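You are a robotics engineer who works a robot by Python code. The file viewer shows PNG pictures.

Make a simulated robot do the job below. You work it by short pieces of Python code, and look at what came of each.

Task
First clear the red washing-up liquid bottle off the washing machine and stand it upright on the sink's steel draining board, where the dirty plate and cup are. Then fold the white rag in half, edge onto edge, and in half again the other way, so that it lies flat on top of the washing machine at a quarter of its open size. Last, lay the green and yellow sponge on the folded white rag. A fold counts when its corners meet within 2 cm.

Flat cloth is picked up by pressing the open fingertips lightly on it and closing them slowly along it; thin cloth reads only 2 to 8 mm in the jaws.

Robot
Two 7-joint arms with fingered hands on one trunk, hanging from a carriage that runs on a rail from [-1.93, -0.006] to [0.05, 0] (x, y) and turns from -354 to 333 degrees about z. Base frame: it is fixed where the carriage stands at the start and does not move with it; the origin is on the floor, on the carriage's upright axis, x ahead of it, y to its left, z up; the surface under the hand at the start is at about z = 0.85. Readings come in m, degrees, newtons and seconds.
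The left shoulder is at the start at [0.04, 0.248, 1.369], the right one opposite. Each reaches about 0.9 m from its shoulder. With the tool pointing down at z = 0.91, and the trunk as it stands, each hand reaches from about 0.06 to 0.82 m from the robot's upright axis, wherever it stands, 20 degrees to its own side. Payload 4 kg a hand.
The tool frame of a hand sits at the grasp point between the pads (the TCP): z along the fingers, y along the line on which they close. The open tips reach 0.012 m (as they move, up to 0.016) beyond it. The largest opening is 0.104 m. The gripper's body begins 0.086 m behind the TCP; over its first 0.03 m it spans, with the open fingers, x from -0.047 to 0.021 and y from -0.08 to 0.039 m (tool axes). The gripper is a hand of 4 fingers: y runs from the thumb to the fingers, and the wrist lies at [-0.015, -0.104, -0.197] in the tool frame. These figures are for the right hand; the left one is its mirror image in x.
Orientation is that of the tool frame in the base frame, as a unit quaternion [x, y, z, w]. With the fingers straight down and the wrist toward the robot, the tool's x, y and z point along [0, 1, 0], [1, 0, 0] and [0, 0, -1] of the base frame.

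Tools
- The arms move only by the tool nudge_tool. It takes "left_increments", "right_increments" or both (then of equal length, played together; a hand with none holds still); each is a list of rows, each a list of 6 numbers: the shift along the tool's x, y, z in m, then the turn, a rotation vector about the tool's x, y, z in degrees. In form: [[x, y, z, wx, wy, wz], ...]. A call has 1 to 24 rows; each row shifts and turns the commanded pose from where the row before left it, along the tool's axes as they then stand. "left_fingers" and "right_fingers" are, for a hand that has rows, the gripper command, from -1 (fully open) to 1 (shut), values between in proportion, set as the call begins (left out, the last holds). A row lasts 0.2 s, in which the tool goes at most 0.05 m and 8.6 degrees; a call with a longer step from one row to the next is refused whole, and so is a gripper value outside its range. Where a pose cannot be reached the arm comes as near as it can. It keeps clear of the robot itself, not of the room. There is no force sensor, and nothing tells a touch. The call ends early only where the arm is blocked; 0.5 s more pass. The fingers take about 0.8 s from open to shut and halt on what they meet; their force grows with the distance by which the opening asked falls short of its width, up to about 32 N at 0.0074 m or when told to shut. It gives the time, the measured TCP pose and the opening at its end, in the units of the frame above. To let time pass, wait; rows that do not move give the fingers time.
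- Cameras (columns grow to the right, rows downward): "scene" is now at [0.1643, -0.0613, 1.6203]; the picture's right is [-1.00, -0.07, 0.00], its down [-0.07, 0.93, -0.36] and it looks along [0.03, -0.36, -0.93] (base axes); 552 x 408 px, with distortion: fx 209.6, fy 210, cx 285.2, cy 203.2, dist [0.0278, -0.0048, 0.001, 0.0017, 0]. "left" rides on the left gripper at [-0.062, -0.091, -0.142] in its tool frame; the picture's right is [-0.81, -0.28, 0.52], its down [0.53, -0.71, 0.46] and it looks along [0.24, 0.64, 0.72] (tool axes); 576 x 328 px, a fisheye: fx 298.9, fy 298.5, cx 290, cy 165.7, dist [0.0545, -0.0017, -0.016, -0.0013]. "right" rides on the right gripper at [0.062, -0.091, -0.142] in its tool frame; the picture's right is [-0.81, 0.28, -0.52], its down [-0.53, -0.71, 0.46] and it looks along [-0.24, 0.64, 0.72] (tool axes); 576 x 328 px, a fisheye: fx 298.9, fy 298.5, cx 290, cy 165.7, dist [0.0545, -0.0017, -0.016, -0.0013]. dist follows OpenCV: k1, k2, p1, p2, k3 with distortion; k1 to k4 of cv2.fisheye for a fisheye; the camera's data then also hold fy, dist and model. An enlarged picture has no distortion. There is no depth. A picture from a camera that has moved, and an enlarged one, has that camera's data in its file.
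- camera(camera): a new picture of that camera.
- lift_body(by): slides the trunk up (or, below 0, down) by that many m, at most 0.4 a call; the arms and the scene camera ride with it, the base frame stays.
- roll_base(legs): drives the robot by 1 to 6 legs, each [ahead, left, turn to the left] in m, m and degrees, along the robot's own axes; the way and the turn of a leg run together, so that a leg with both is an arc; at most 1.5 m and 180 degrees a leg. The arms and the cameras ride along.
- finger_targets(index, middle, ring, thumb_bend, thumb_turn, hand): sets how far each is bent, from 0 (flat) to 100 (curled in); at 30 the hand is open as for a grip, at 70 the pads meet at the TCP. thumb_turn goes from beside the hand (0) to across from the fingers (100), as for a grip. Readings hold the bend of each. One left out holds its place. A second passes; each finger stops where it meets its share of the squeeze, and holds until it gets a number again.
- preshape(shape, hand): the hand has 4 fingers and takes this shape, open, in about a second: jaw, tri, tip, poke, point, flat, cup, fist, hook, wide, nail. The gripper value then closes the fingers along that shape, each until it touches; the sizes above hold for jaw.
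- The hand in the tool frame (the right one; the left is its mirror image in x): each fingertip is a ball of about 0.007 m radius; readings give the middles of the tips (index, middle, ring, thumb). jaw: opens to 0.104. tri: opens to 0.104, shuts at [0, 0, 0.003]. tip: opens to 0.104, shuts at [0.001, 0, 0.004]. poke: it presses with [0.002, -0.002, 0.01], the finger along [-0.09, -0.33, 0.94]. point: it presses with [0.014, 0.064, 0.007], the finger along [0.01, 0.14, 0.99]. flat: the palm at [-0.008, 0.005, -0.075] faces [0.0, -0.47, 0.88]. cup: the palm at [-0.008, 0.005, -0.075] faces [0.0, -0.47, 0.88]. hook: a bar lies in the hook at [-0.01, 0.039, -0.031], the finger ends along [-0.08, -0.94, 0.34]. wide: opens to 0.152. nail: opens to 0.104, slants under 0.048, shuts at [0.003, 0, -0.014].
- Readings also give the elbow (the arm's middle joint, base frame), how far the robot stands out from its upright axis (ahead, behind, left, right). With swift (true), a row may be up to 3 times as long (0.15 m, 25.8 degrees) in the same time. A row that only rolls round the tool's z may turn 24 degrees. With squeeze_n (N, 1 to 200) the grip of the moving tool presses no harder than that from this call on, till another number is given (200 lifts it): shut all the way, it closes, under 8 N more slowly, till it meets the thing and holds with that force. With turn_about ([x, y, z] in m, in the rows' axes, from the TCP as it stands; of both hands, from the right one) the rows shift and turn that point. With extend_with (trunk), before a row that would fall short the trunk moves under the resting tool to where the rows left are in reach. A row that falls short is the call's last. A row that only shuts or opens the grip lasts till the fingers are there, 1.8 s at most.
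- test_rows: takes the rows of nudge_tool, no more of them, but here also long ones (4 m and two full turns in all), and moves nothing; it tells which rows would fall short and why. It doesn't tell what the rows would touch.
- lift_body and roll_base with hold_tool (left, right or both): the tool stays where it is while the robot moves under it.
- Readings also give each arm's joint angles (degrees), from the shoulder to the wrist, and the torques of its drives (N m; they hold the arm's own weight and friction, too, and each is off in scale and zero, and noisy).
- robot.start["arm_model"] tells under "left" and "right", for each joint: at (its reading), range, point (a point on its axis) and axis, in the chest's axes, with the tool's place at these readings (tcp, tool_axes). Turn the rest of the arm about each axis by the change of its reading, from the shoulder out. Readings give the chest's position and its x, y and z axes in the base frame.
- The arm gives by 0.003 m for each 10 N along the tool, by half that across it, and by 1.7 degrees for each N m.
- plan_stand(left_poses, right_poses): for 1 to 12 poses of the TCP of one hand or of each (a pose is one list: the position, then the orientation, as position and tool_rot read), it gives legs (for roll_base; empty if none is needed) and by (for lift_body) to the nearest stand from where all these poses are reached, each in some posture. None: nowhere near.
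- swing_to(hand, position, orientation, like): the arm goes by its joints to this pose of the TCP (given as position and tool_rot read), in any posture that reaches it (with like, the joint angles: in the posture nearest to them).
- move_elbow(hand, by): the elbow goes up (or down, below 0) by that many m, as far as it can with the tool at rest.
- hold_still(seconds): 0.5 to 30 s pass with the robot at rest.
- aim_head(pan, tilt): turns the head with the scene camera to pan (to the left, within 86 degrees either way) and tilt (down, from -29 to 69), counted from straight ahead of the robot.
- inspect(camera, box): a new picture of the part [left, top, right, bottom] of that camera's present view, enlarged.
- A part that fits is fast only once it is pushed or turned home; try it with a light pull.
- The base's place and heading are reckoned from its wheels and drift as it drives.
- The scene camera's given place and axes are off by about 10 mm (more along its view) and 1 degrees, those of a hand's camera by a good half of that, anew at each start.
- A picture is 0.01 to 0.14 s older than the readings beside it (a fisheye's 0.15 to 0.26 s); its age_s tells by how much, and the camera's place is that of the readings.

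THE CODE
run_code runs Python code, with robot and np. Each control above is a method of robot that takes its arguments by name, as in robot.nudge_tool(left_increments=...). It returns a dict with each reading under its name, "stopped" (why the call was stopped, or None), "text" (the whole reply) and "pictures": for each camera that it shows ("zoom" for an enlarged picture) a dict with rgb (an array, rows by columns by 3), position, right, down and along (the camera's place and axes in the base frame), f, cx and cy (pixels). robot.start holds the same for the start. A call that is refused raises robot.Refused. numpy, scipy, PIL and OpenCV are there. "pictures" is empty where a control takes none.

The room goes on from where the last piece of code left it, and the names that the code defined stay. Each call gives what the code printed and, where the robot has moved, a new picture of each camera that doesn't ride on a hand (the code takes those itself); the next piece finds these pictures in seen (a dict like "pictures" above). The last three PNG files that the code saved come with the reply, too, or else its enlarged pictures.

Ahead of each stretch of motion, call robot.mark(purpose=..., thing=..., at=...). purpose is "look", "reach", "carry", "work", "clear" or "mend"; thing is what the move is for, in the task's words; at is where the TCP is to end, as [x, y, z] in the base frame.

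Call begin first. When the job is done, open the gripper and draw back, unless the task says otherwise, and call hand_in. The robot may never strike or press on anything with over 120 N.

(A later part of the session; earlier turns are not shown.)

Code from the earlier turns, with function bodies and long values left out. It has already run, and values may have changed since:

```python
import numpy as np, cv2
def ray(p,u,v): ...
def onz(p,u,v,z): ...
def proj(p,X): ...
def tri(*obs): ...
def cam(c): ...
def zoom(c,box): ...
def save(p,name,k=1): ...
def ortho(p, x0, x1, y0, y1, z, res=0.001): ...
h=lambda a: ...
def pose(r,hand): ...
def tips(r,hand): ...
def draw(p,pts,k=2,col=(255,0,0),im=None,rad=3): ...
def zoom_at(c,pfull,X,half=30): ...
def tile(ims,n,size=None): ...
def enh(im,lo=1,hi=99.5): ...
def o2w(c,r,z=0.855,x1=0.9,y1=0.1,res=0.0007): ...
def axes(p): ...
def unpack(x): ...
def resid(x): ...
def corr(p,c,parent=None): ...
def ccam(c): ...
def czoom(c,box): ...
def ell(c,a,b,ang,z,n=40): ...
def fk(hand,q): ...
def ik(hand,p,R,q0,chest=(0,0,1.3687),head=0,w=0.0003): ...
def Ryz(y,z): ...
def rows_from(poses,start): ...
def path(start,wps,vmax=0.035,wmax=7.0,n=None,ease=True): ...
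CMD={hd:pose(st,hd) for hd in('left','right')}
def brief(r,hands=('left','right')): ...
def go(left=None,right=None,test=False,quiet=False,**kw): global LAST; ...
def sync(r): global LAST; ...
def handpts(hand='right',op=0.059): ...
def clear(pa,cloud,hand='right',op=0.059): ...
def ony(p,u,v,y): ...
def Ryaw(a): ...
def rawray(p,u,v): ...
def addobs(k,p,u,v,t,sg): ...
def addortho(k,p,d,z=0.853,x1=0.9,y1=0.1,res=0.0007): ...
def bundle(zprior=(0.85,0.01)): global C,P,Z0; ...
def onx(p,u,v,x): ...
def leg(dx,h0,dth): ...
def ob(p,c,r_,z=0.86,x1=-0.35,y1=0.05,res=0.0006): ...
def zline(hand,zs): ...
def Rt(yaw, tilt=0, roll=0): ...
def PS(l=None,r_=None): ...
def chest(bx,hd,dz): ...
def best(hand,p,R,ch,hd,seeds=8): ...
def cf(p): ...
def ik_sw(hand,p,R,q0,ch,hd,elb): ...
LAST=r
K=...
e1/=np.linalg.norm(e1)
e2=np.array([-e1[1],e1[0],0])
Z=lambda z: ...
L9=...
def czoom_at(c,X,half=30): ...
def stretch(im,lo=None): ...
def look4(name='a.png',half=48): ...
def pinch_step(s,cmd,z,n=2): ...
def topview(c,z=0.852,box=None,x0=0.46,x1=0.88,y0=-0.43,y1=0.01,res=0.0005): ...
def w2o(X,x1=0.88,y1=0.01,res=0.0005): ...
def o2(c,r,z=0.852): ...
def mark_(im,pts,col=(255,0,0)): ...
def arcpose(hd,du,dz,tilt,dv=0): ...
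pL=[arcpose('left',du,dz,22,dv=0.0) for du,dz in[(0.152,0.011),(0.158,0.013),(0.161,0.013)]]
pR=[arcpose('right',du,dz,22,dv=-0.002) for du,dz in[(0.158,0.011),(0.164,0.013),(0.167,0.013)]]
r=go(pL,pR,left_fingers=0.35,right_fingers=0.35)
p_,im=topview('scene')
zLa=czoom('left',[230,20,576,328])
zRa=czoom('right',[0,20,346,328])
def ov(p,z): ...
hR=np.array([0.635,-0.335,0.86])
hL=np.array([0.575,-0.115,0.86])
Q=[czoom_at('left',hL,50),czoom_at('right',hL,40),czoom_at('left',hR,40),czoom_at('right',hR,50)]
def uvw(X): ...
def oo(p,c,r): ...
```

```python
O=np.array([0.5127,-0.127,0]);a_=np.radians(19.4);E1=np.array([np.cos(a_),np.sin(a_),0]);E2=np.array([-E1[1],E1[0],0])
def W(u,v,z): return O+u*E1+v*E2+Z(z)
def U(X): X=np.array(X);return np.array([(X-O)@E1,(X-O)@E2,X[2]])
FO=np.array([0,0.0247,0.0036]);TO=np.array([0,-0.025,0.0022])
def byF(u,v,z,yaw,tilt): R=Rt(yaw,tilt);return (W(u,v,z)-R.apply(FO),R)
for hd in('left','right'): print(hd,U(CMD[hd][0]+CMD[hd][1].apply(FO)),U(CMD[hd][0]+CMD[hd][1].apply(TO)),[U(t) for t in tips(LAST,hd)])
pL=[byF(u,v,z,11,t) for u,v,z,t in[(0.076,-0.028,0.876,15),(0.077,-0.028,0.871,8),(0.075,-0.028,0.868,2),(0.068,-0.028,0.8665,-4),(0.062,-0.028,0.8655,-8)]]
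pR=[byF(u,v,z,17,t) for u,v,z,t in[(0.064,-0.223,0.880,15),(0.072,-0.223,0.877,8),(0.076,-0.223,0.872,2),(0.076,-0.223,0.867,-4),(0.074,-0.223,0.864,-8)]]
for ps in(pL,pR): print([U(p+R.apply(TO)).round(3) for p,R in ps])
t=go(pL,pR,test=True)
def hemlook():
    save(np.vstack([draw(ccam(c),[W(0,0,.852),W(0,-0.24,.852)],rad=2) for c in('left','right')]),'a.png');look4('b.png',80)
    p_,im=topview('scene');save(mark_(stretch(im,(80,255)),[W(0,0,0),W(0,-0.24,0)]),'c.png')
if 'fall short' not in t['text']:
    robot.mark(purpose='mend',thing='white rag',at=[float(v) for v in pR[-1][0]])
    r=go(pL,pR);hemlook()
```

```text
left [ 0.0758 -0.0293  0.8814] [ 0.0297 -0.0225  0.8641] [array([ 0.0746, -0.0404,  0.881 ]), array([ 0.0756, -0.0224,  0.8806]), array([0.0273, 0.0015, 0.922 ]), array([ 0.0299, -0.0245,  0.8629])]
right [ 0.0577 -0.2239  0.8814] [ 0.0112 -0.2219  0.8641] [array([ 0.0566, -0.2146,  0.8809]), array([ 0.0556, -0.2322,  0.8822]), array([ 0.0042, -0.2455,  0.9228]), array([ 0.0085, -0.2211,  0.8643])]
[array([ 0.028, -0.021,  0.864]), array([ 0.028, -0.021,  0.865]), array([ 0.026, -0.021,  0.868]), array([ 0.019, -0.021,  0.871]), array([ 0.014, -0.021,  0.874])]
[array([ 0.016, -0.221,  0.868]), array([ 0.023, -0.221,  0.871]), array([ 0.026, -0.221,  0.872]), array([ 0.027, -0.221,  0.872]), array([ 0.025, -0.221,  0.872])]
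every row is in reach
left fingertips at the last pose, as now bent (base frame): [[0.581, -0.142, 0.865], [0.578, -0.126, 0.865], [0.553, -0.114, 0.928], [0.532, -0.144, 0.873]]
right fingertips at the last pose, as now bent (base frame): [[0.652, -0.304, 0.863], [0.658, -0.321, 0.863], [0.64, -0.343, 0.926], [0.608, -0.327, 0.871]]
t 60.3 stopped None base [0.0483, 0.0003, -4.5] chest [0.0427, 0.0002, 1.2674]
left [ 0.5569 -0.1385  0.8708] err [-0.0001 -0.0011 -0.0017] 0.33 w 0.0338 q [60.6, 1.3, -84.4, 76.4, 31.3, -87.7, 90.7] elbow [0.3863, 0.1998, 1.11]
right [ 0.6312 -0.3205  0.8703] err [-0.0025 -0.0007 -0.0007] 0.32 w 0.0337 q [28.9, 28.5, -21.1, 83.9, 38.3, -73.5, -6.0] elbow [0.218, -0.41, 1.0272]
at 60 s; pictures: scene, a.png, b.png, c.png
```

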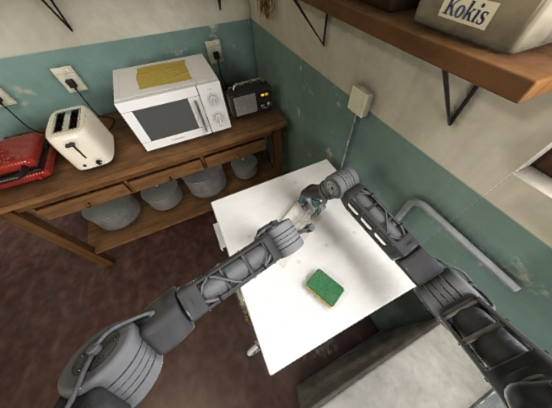

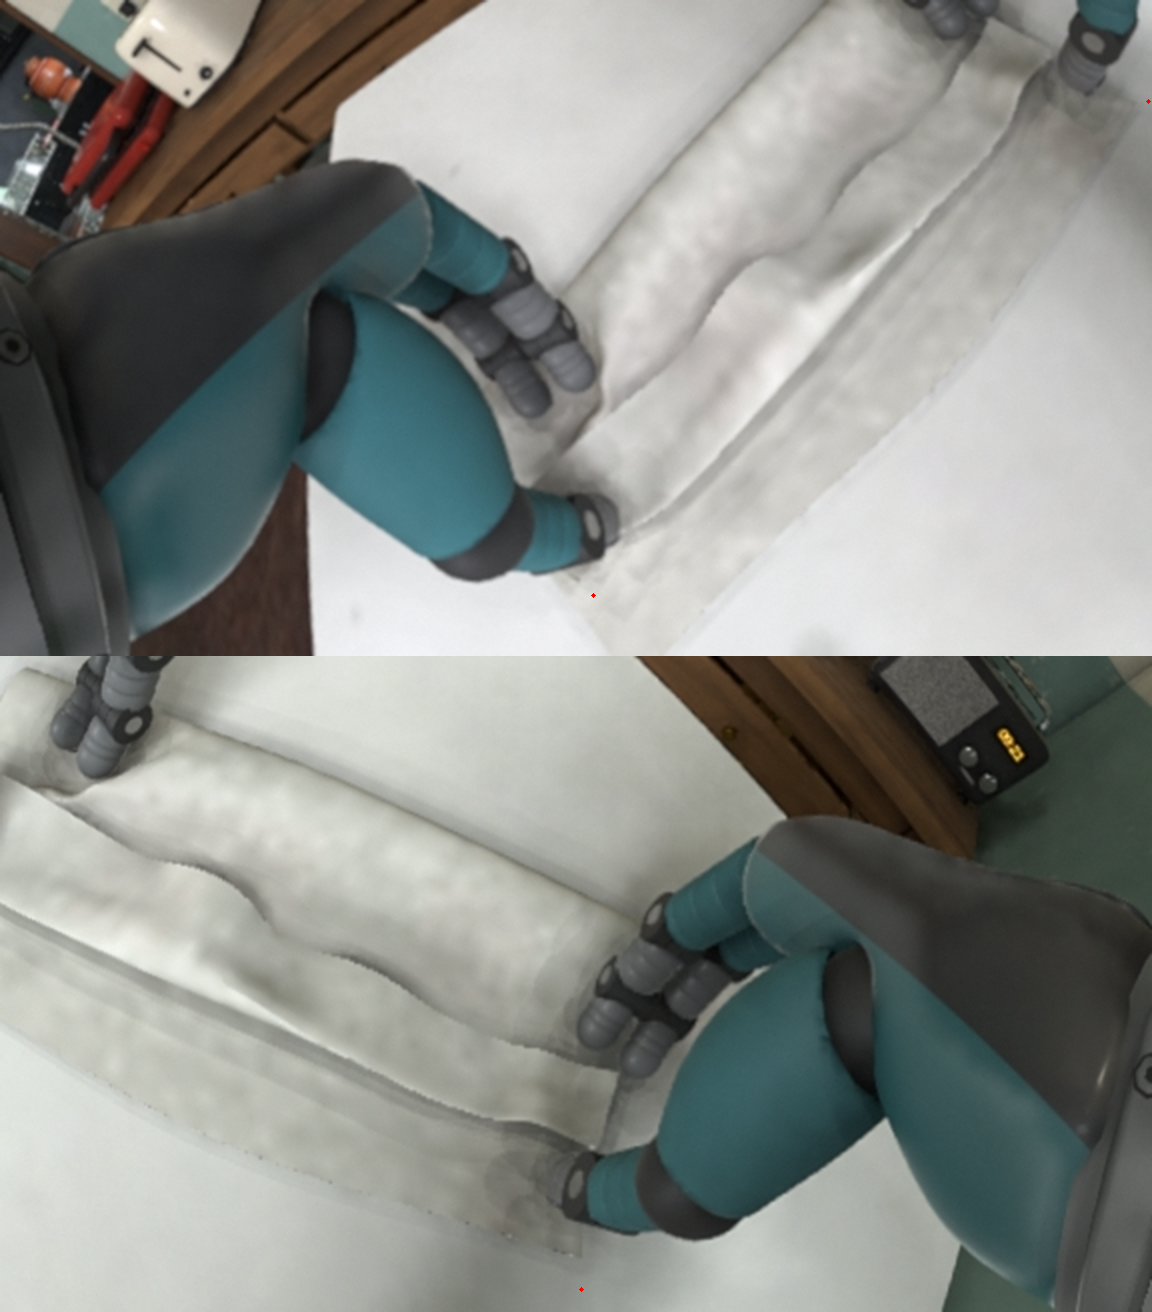

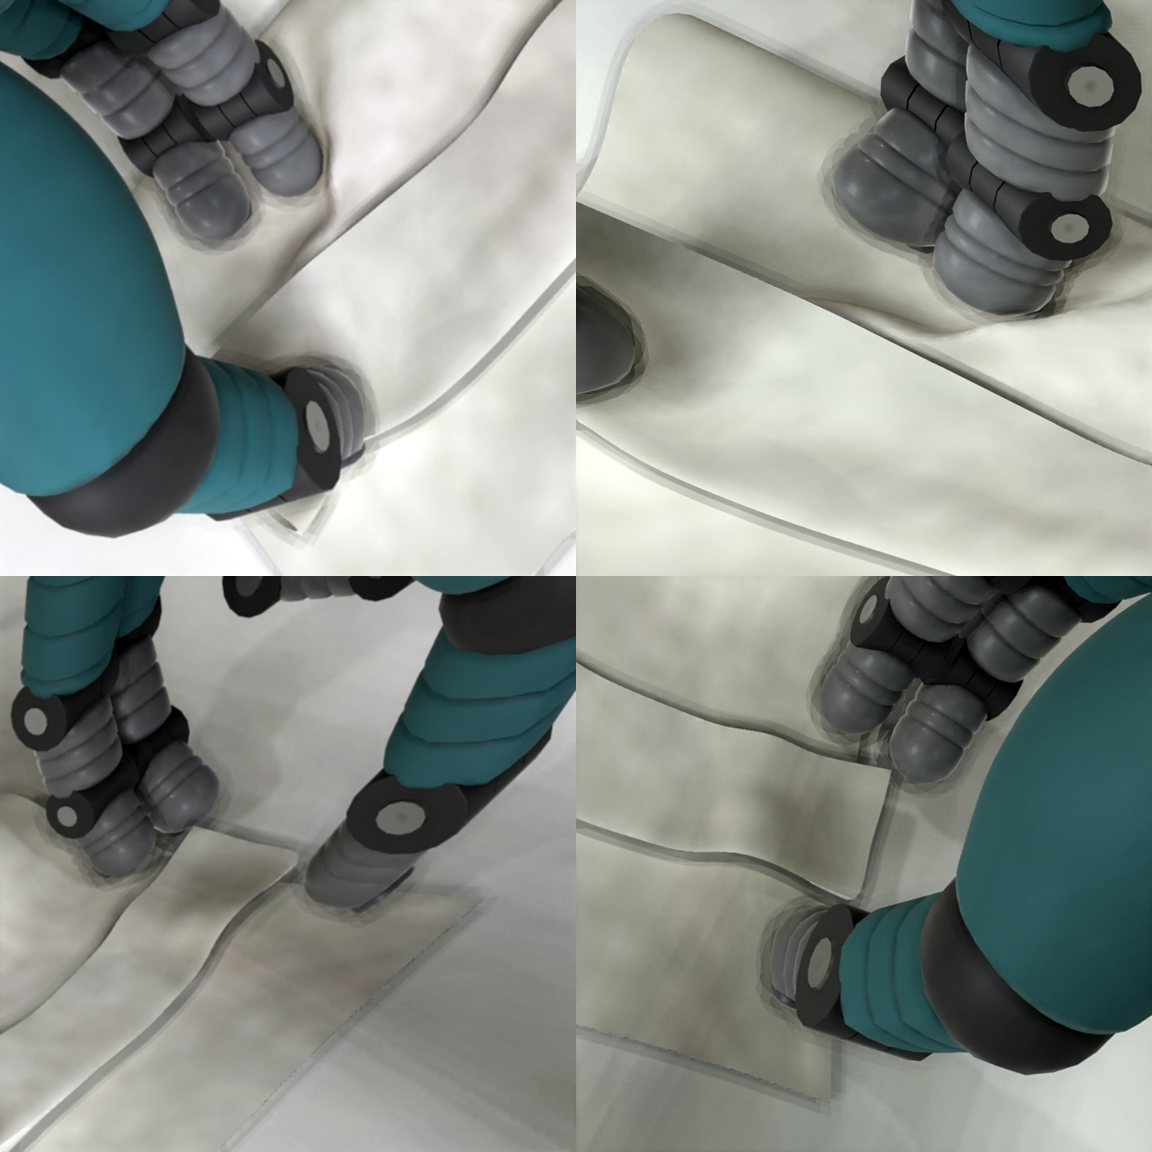

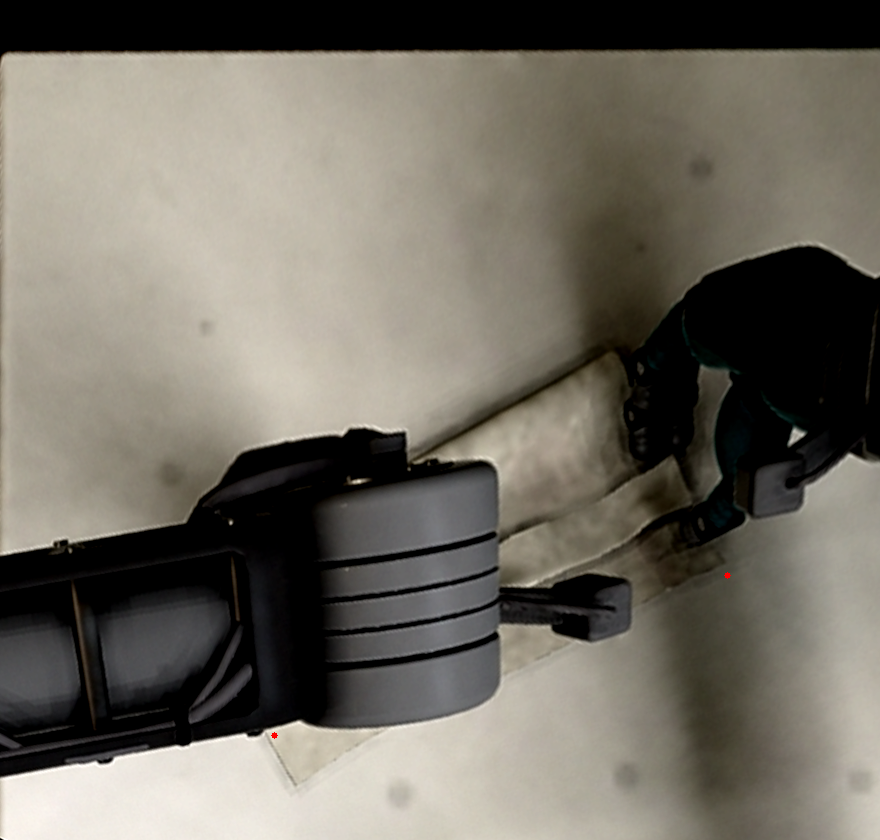

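```python
def orthoUV(p,z,u0=-0.06,u1=0.16,v0=-0.28,v1=0.05,res=0.0004):
    us=np.arange(u1,u0,-res);vs=np.arange(v1,v0,-res);UU,VV=np.meshgrid(us,vs,indexing='ij')
    X=O+UU.reshape(-1,1)*E1+VV.reshape(-1,1)*E2;X[:,2]=z if np.isscalar(z) else z.ravel()
    Xc=X-p['position'];d=Xc@p['along']
    mu=(p['f']*(Xc@p['right'])/d+p['cx']).astype(np.float32).reshape(UU.shape);mv=(p['f']*(Xc@p['down'])/d+p['cy']).astype(np.float32).reshape(UU.shape)
    return cv2.remap(p['rgb'],mu,mv,cv2.INTER_LINEAR)
def grid(im,u1=0.16,v1=0.05,res=0.0004,step=0.02,col=(255,0,0)):
    im=np.ascontiguousarray(im)
    for u in np.arange(np.floor(u1/step)*step,u1-im.shape[0]*res,-step):
        r_=int(round((u1-u)/res));cv2.putText(im,'%d'%round(u*1000),(2,r_+4),0,0.4,col,1)
        for v in np.arange(np.floor(v1/step)*step,v1-im.shape[1]*res,-step):
            c_=int(round((v1-v)/res));cv2.circle(im,(c_,r_),1,col,-1)
    for v in np.arange(np.floor(v1/step)*step,v1-im.shape[1]*res,-step):
        cv2.putText(im,'%d'%round(v*1000),(int(round((v1-v)/res))-12,im.shape[0]-4),0,0.4,col,1)
    return im
def sweep(pa,pb,zs=np.arange(0.846,0.885,0.001),**kw):
    S=[]
    def hp(im):
        g=im.astype(np.float32).mean(2);g=cv2.GaussianBlur(g,(0,0),2.0);return (g-cv2.GaussianBlur(g,(0,0),9))/(cv2.GaussianBlur(g,(0,0),9)+5)
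    for z in zs:
        a,b=hp(orthoUV(pa,z,**kw)),hp(orthoUV(pb,z,**kw));G=lambda x:cv2.GaussianBlur(x,(0,0),11)
        S.append(G(a*b)/np.sqrt(G(a*a)*G(b*b)+1e-12))
    S=np.array(S);return zs[S.argmax(0)],S.max(0)
def hmap(Hh_,sc,th=0.55):
    im=cv2.applyColorMap(np.clip((Hh_-0.848)/0.03*255,0,255).astype(np.uint8),cv2.COLORMAP_JET)[:,:,::-1].copy();im[sc<th]=0
    for r_ in range(25,Hh_.shape[0],37):
        for c_ in range(25,Hh_.shape[1],50):
            if sc[r_,c_]>th: cv2.putText(im,'%d'%round((Hh_[r_,c_]-0.85)*1000),(c_-8,r_+4),0,0.4,(255,255,255),1)
    return im
zLa=czoom('left',[230,0,576,328]);zRa=czoom('right',[0,0,346,328])
Hm,sc=sweep(zLa,zRa)
save(np.vstack([grid(stretch(orthoUV(zLa,0.856),(90,240))),grid(stretch(orthoUV(zRa,0.856),(90,240)))]),'a.png');save(grid(hmap(Hm,sc)),'b.png')
for hd in('left','right'): print(hd,[U(t) for t in tips(LAST,hd)])
```

```text
left [array([ 0.0588, -0.0373,  0.8642]), array([ 0.0623, -0.0201,  0.864 ]), array([ 0.0418, -0.0005,  0.9257]), array([ 0.0139, -0.0215,  0.8714])]
right [array([ 0.0716, -0.2143,  0.8632]), array([ 0.0705, -0.2318,  0.8628]), array([ 0.0469, -0.2465,  0.925 ]), array([ 0.0222, -0.221 ,  0.8707])]
at 60 s; pictures: a.png, b.png
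```

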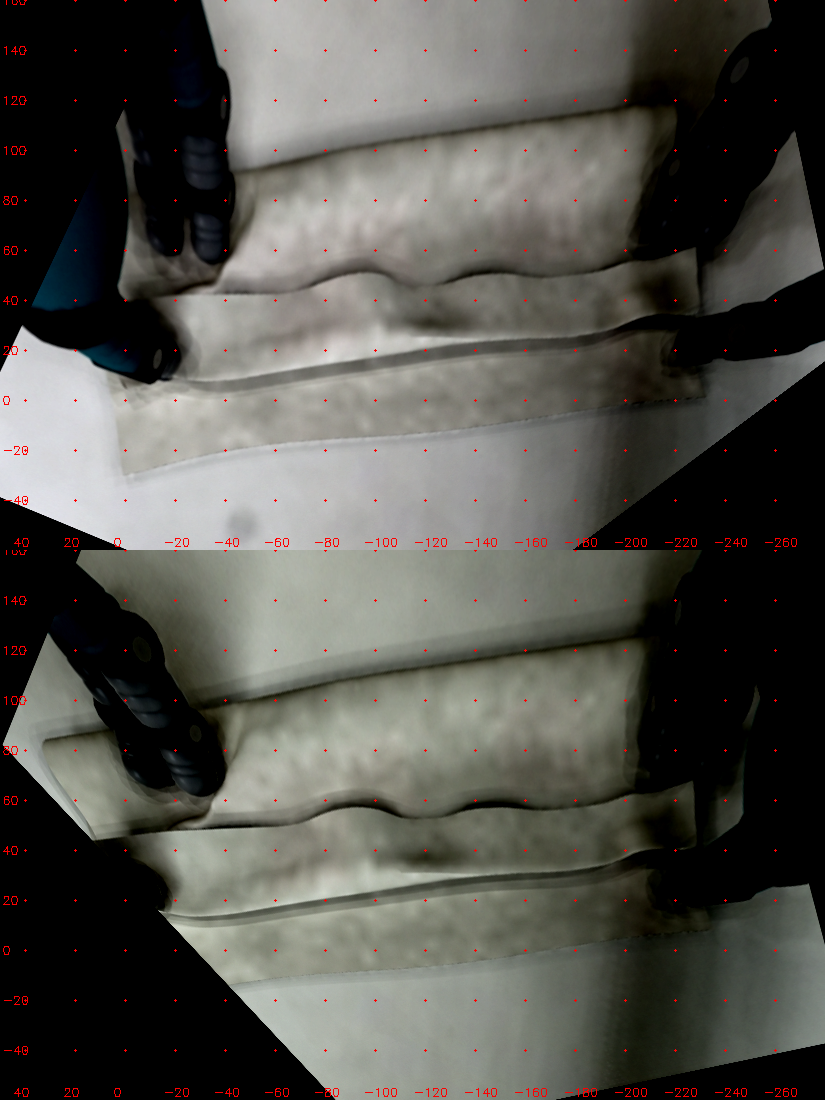

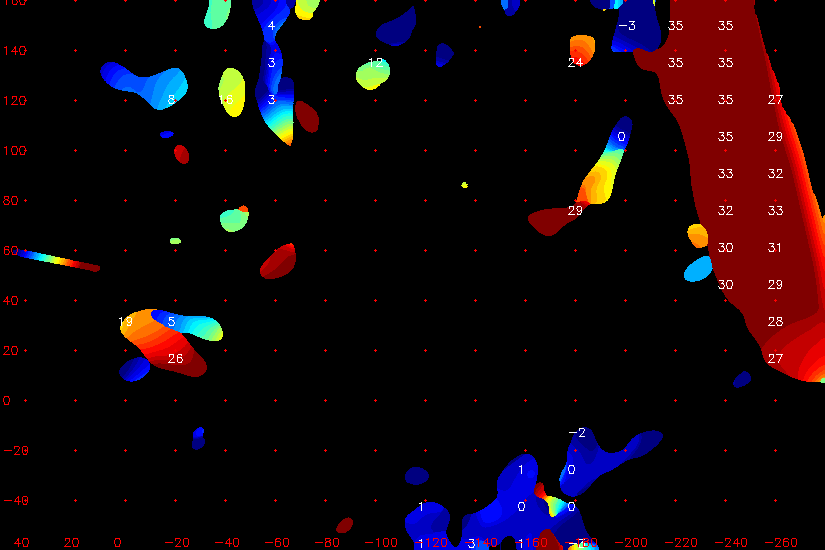

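```python
rr=robot.camera(camera='right');print(rr['text'][:900])
zLb=czoom('left',[230,0,576,328]);zRb=czoom('right',[0,0,346,328])
print(zLa['position'],zLb['position'],zRa['position'],zRb['position'])
T=np.vstack([tips(LAST,'left')[[0,1,3]],tips(LAST,'right')[[0,1,3]]])
save(np.hstack([draw(zLb,T,1.3,rad=2),draw(zRb,T,1.3,rad=2)]),'b.png')
save(np.vstack([grid(stretch(orthoUV(zLb,0.856),(90,240))),grid(stretch(orthoUV(zRb,0.856),(90,240)))]),'a.png')
```

```text
taken
[ 0.5001 -0.2128  1.0188] [ 0.5001 -0.2128  1.0188] [ 0.5483 -0.2765  1.0168] [ 0.5483 -0.2765  1.0168]
at 60 s; pictures: b.png, a.png
```

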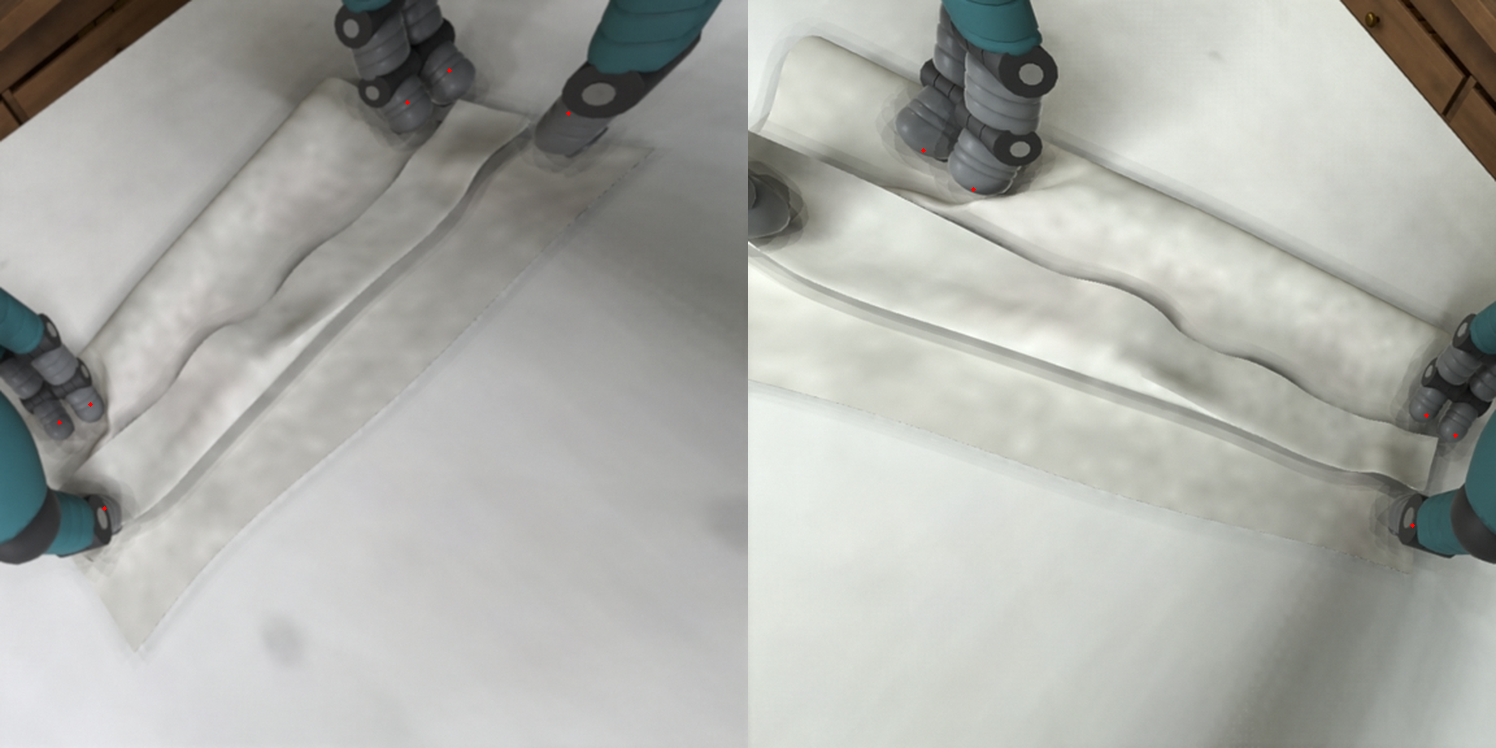

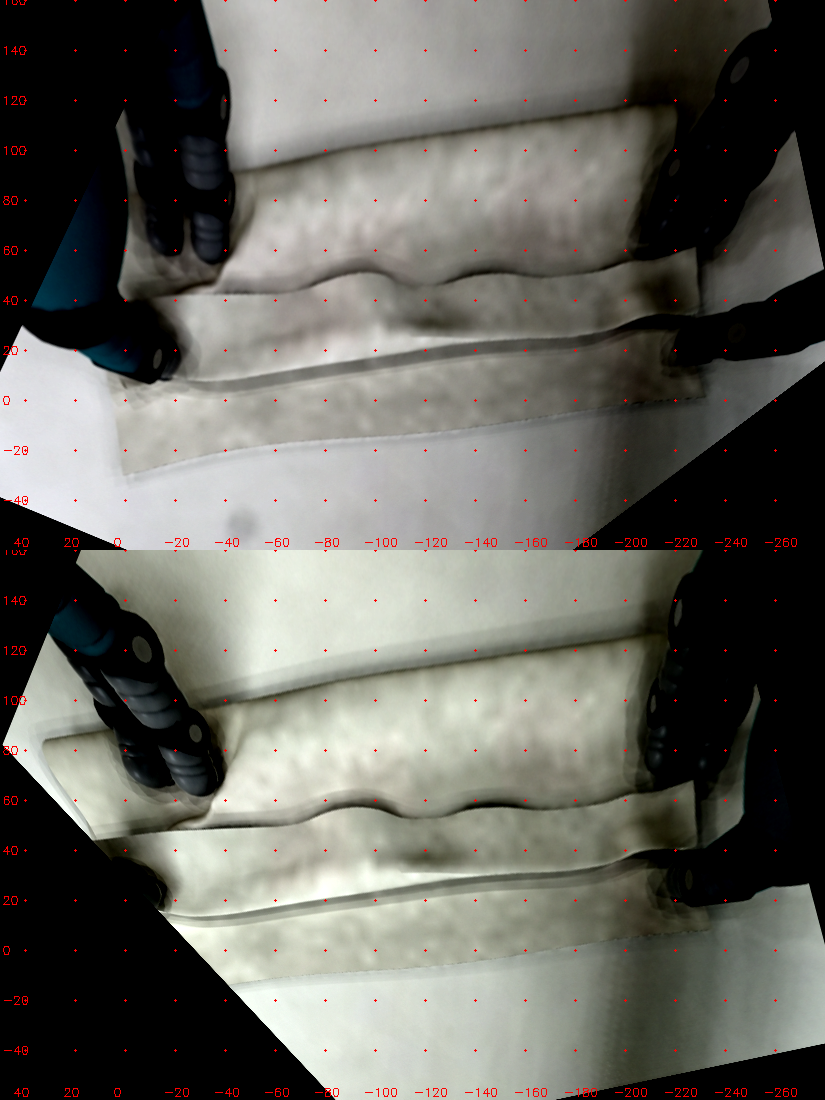

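```python
def byM(u,v,z,yaw,tilt): return (W(u,v,z),Rt(yaw,tilt))
def lift(hd,dz): return (CMD[hd][0]+Z(dz),CMD[hd][1])
r=go([lift('left',0.008),lift('left',0.016)],[lift('right',0.008),lift('right',0.016)],quiet=True)
pL=path(CMD['left'],[byM(0.042,-0.024,0.887,18,-4)],n=3);pR=path(CMD['right'],[byM(0.060,-0.204,0.887,28,-4)],n=3)
t=go(pL,pR,test=True)
if 'fall short' not in t['text']:
    r=go(pL+pL[-1:],pR+pR[-1:],left_fingers=0.8,right_fingers=0.8);print(r['left_fingertips'],r['right_fingertips'])
def both(z=0.856):
    global zLa,zRa
    zLa=czoom('left',[230,0,576,328]);zRa=czoom('right',[0,0,346,328])
    T=np.vstack([tips(LAST,'left')[[0,1,3]],tips(LAST,'right')[[0,1,3]]])
    save(np.hstack([draw(zLa,T,1.3,rad=2),draw(zRa,T,1.3,rad=2)]),'b.png')
    save(np.vstack([grid(stretch(orthoUV(zLa,z),(70,240))),grid(stretch(orthoUV(zRa,z),(70,240)))]),'a.png')
    for hd in('left','right'): print(hd,[U(t) for t in tips(LAST,hd)[[0,1,3]]])
    print(U(zLa['position']),U(zRa['position']))
both();Hm,sc=sweep(zLa,zRa);save(grid(hmap(Hm,sc)),'c.png')
```

```text
every row is in reach
left fingertips at the last pose, as now bent (base frame): [[0.586, -0.139, 0.881], [0.58, -0.122, 0.881], [0.55, -0.115, 0.942], [0.537, -0.145, 0.886]]
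right fingertips at the last pose, as now bent (base frame): [[0.652, -0.28, 0.88], [0.661, -0.296, 0.88], [0.644, -0.323, 0.941], [0.613, -0.311, 0.885]]
t 62.4 stopped None base [0.0483, 0.0002, -4.4] chest [0.0428, 0.0002, 1.2674]
left [ 0.5624 -0.1365  0.8856] err [ 0.0021 -0.0008 -0.0014] 0.21 w 0.0103 q [60.8, -0.1, -84.1, 76.9, 27.7, -93.2, 97.7] elbow [0.3827, 0.1913, 1.1133]
right [ 0.636  -0.2992  0.8858] err [-0.0011  0.0003 -0.0012] 0.3 w 0.0111 q [29.2, 28.9, -21.2, 85.3, 44.9, -71.8, -16.2] elbow [0.2182, -0.4123, 1.0291]
[[-0.0076, 0.0113, 0.0031], [0.0094, 0.0108, 0.0026], [0.025, -0.0067, -0.0559], [0.001, -0.0117, 0.0014]] [[0.008, 0.0068, 0.0019], [-0.0098, 0.0075, 0.0013], [-0.0248, -0.007, -0.0597], [0.0008, -0.0012, -0.0017]]
left [array([ 0.0546, -0.0334,  0.8818]), array([ 0.0546, -0.0164,  0.8822]), array([ 0.032 , -0.0242,  0.885 ])]
right [array([ 0.0645, -0.1945,  0.8834]), array([ 0.0679, -0.212 ,  0.884 ]), array([ 0.0579, -0.2027,  0.8876])]
[-0.0384 -0.0842  1.0292] [-0.029  -0.1496  1.0271]
at 63 s; pictures: scene, b.png, a.png, c.png
```

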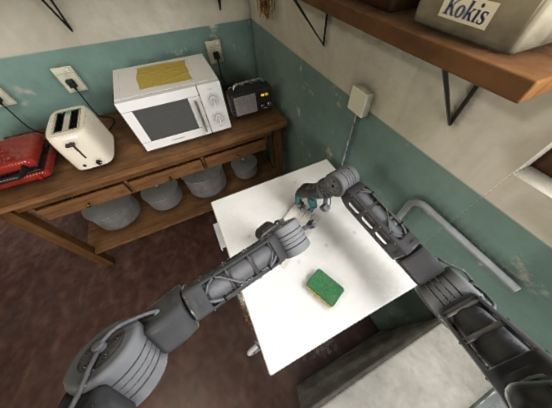

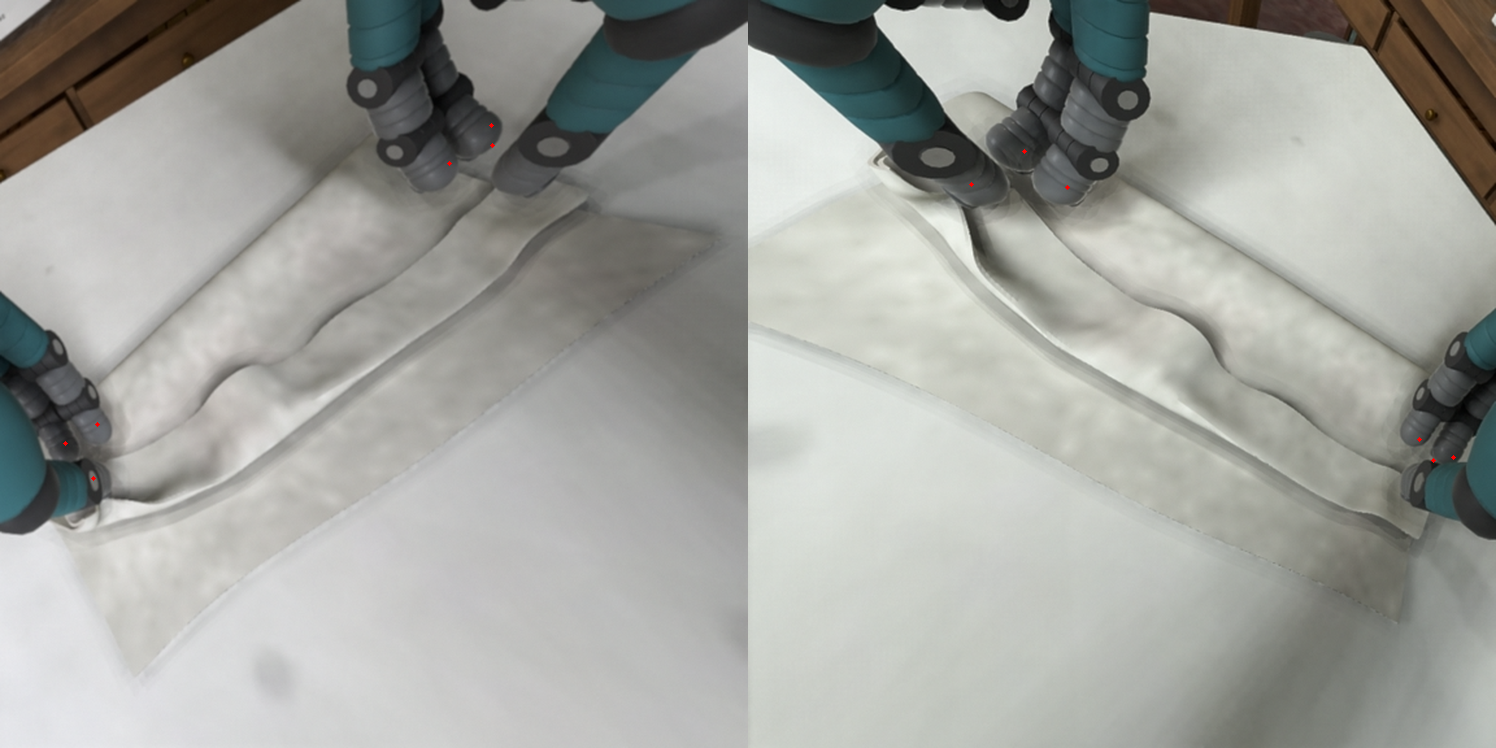

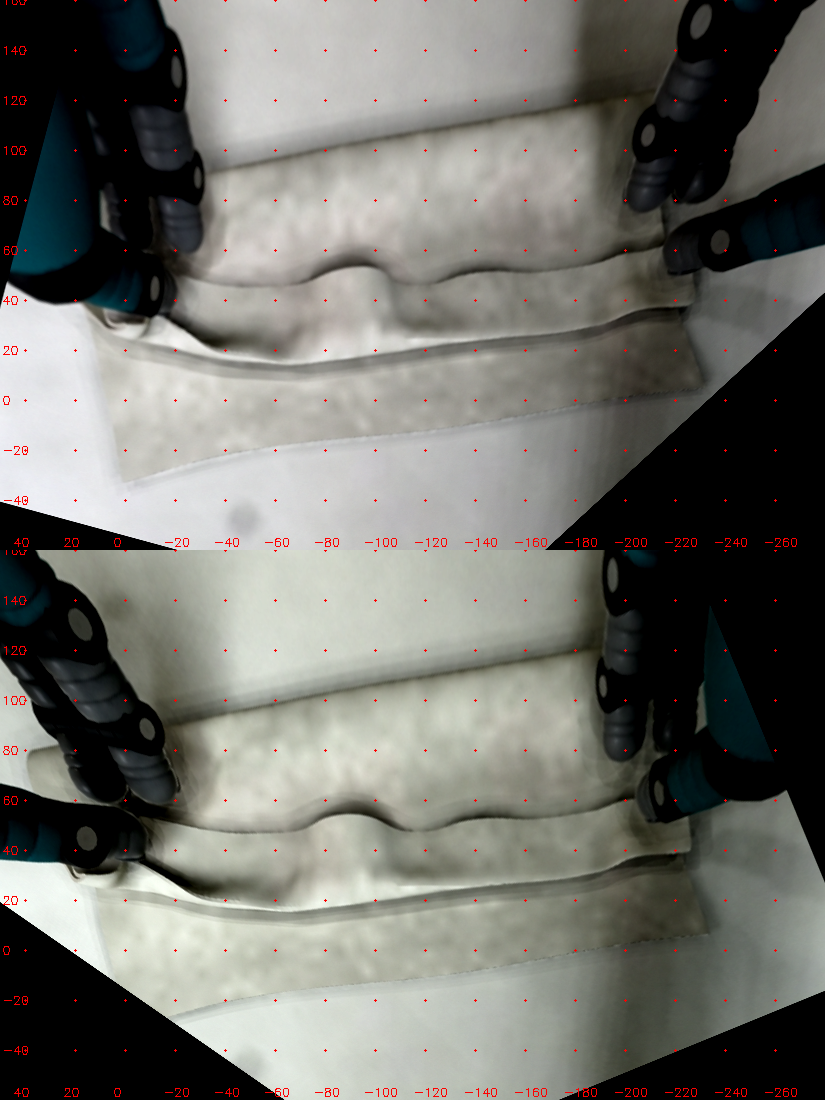

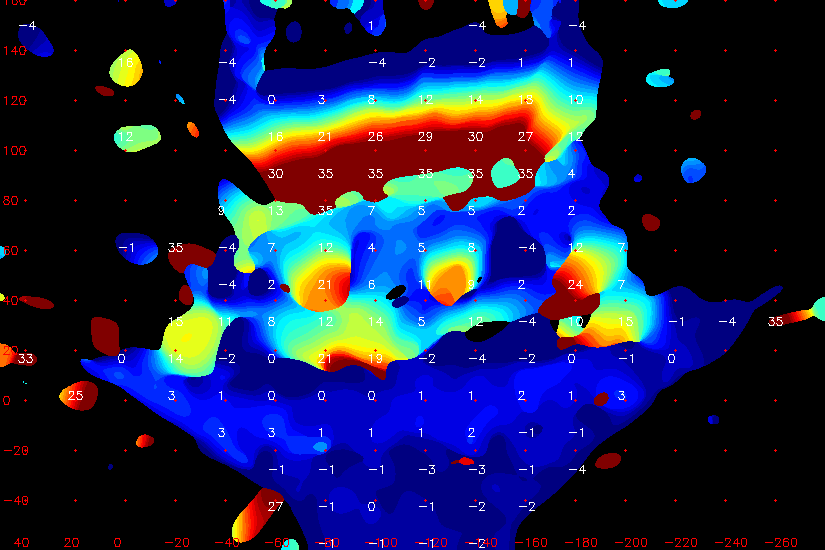

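```python
th=tips(LAST,'left')[3]
q1=czoom_at('right',th-[0.005,0,0.008],32);q2=czoom_at('left',th-[0.005,0,0.012],42)
save(np.hstack([cv2.resize(stretch(q['rgb'],(30,235)),(800,800),interpolation=cv2.INTER_CUBIC) for q in(q1,q2)]),'a.png')
q3=czoom_at('scene',th,30);save(q3,'b.png',1.5)
```

```text
at 63 s; pictures: a.png, b.png
```

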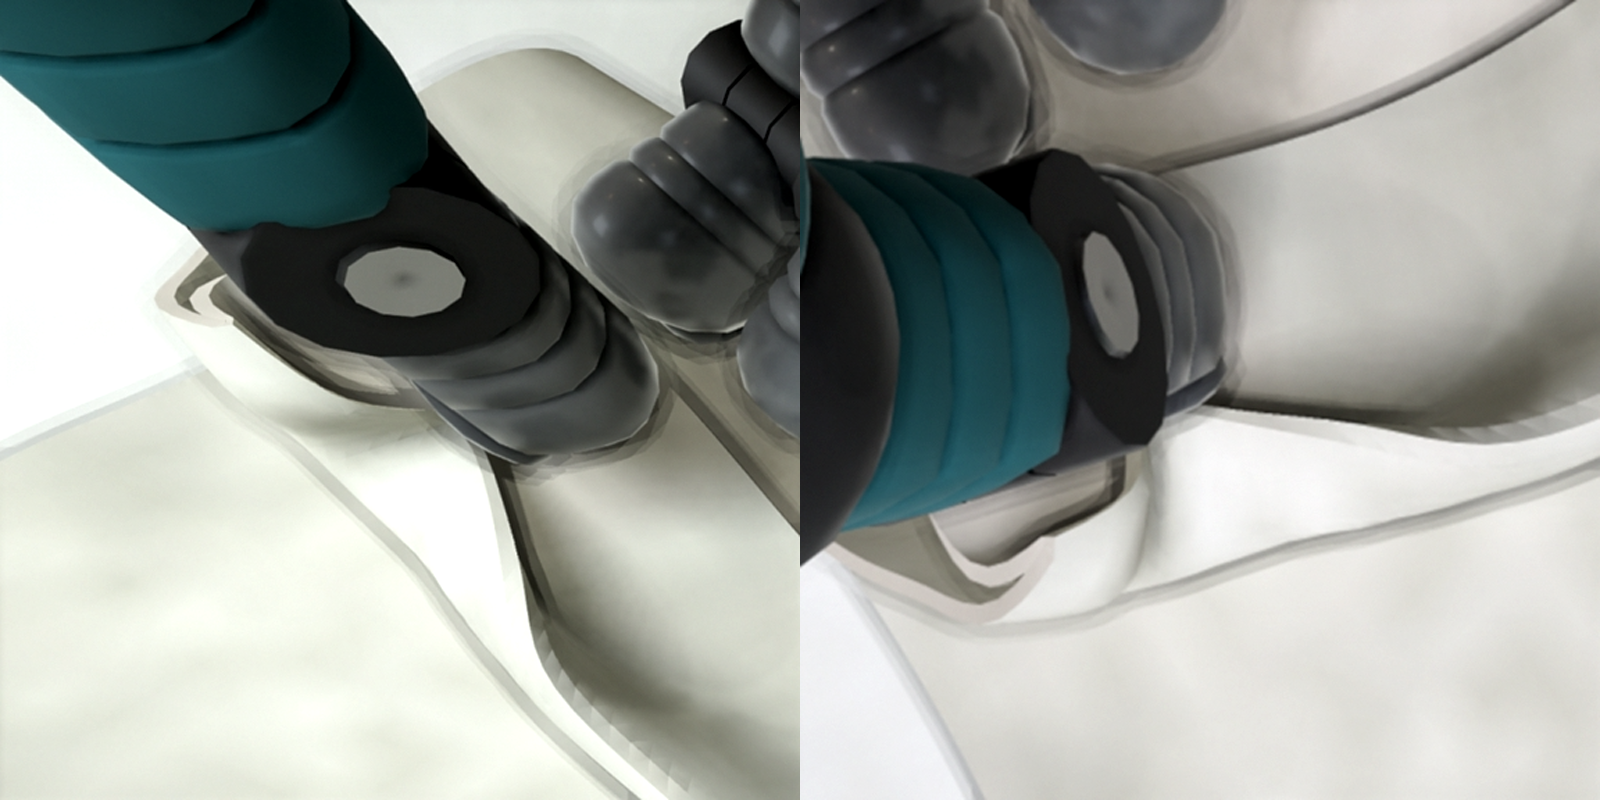

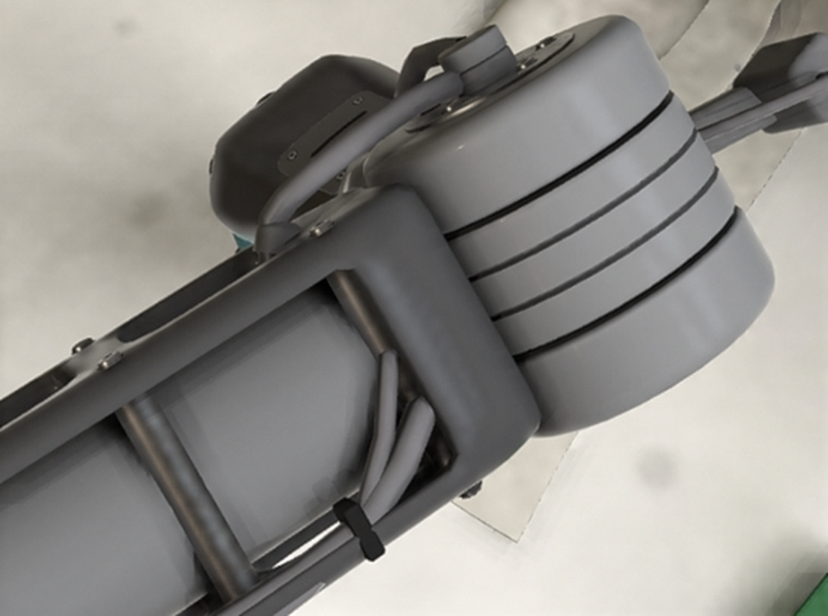

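```python
YL,YR=18,28
def byPin(u,v,zb,yaw,tilt,half):
    R=Rt(yaw,tilt);zt=np.interp(half,[0.007,0.012,0.02],[0.003,0.003,0.004])
    return (W(u,v,zb+0.007)-R.apply([0,half,zt]),R)
pinL=(0.057,-0.024);pinR=(0.072,-0.196)
pL=[byPin(*pinL,z,YL,-3,0.0115) for z in(0.868,0.860,0.8545,0.852)];pR=[byPin(*pinR,z,YR,-3,0.0115) for z in(0.868,0.860,0.8545,0.852)]
r=go(pL,pR,squeeze_n=8);print(r['left_fingertips'],r['right_fingertips'],r['left_joint torques'],r['right_joint torques'])
look4('a.png',60)
```

```text
t 64.0 stopped None base [0.0483, 0.0003, -4.4] chest [0.044, -0.0002, 1.2681]
left [ 0.5662 -0.1363  0.8646] err [ 0.0025 -0.0021  0.002 ] 0.29 w 0.0088 q [60.3, -0.7, -86.6, 74.2, 26.7, -90.3, 99.0] elbow [0.3847, 0.1875, 1.108]
right [ 0.6342 -0.2927  0.8641] err [-0.0015  0.0006  0.0015] 0.33 w 0.0099 q [27.3, 28.2, -21.6, 84.4, 44.1, -68.4, -16.8] elbow [0.2145, -0.4042, 1.0254]
[[-0.008, 0.0114, 0.0036], [0.0089, 0.0125, 0.0037], [0.0252, -0.0067, -0.0549], [-0.0006, -0.013, 0.0032]] [[0.0086, 0.0124, 0.0042], [-0.0092, 0.012, 0.0039], [-0.0258, -0.007, -0.0556], [0.001, -0.0131, 0.0033]] [14.76, -4.68, 5.38, 2.6, -0.46, 0.1, 0.01] [12.31, 4.8, 5.01, 5.19, 0.02, 0.24, -0.21]
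at 64 s; pictures: scene, a.png
```

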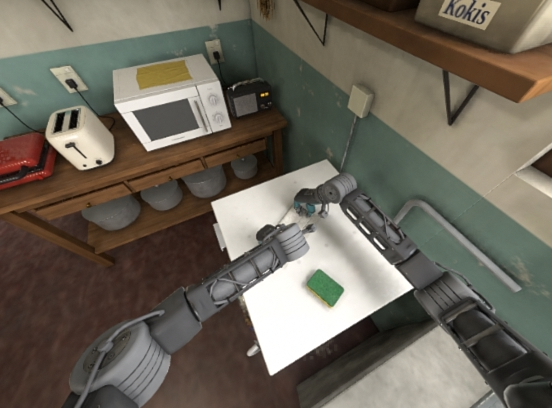

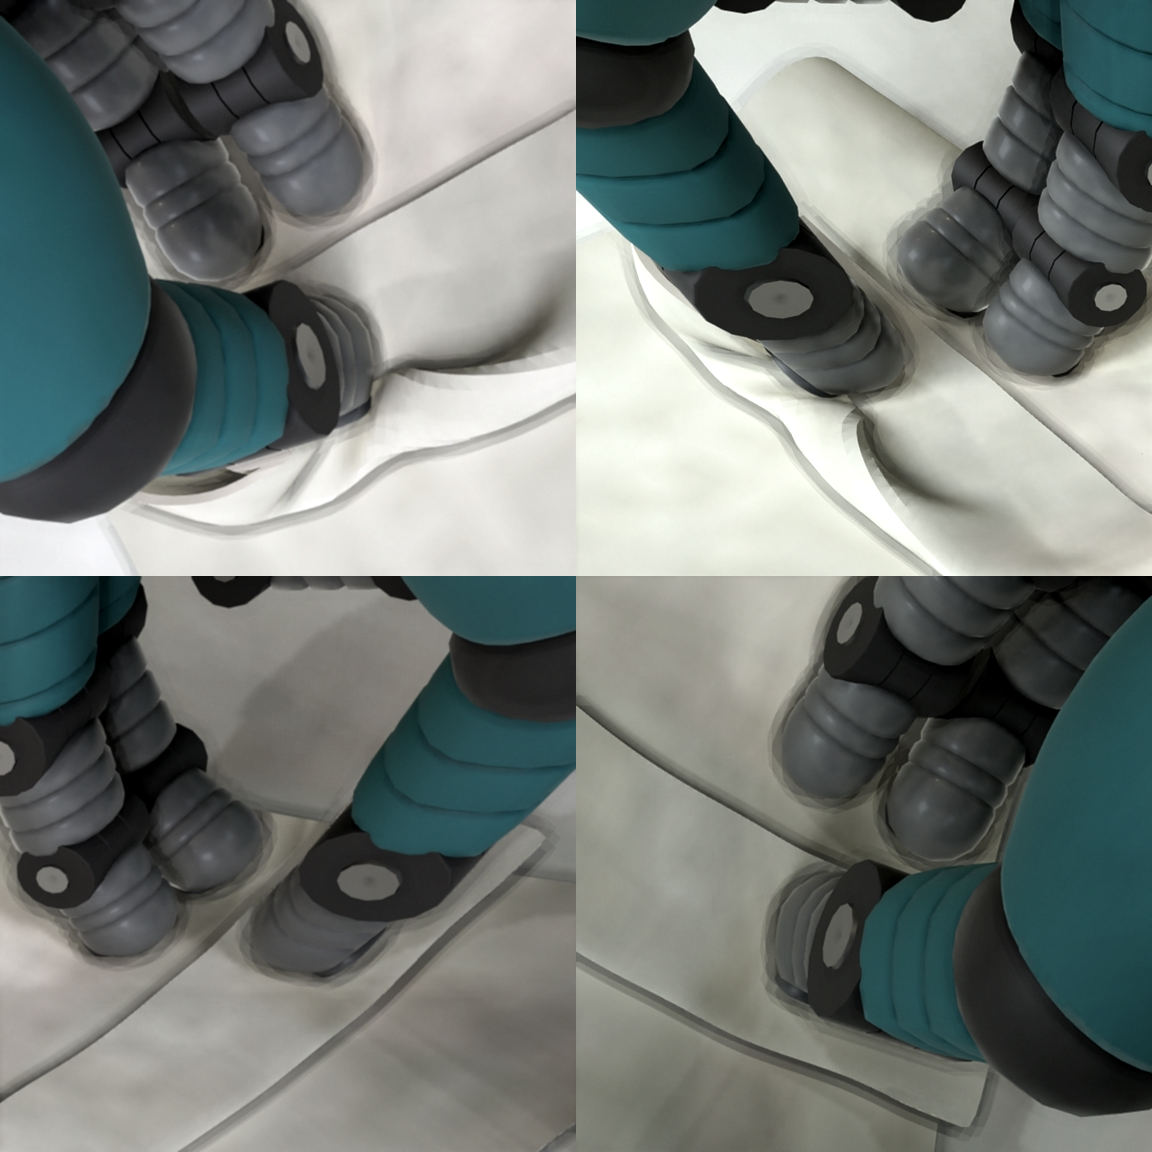

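```python
pL=[byPin(*pinL,0.852,YL,t,hf) for t,hf in[(-2.5,0.019),(-2,0.026),(-2,0.026)]];pR=[byPin(*pinR,0.852,YR,t,hf) for t,hf in[(-2.5,0.019),(-2,0.026),(-2,0.026)]]
r=go(pL,pR,left_fingers=0.3,right_fingers=0.3);print(r['left_fingertips'],r['right_fingertips'],r['left_joint torques'],r['right_joint torques'])
both();look4('c.png',70)
```

```text
t 65.0 stopped None base [0.0483, 0.0002, -4.4] chest [0.0438, -0.0002, 1.268]
left [ 0.5495 -0.1411  0.8647] err [-0.0004 -0.0024  0.0008] 0.32 w 0.038 q [59.6, -1.0, -87.5, 76.4, 25.2, -92.3, 100.8] elbow [0.378, 0.1855, 1.1071]
right [ 0.6214 -0.3019  0.8647] err [-0.0015 -0.0018  0.0008] 0.42 w 0.0419 q [24.1, 30.1, -19.9, 87.9, 45.3, -67.4, -16.9] elbow [0.1955, -0.4123, 1.0189]
[[-0.0087, 0.0248, 0.0041], [0.0094, 0.0247, 0.004], [0.0252, -0.0067, -0.0549], [-0.0004, -0.028, 0.0025]] [[0.0097, 0.0273, 0.004], [-0.0094, 0.0311, 0.0038], [-0.0258, -0.007, -0.0556], [-0.0004, -0.0259, 0.0027]] [14.66, -4.51, 5.54, 2.49, -0.39, -0.11, -0.06] [13.1, 4.94, 5.36, 5.24, 0.07, 0.26, -0.06]
left [array([ 0.0544, -0.0349,  0.8598]), array([ 0.0548, -0.0168,  0.8599]), array([ 0.002 , -0.0252,  0.8631])]
right [array([ 0.0699, -0.1875,  0.8599]), array([ 0.0765, -0.2058,  0.86  ]), array([ 0.0188, -0.2053,  0.8627])]
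[-0.054  -0.0854  1.0033] [-0.0481 -0.1463  1.0022]
at 66 s; pictures: scene, b.png, a.png, c.png
```

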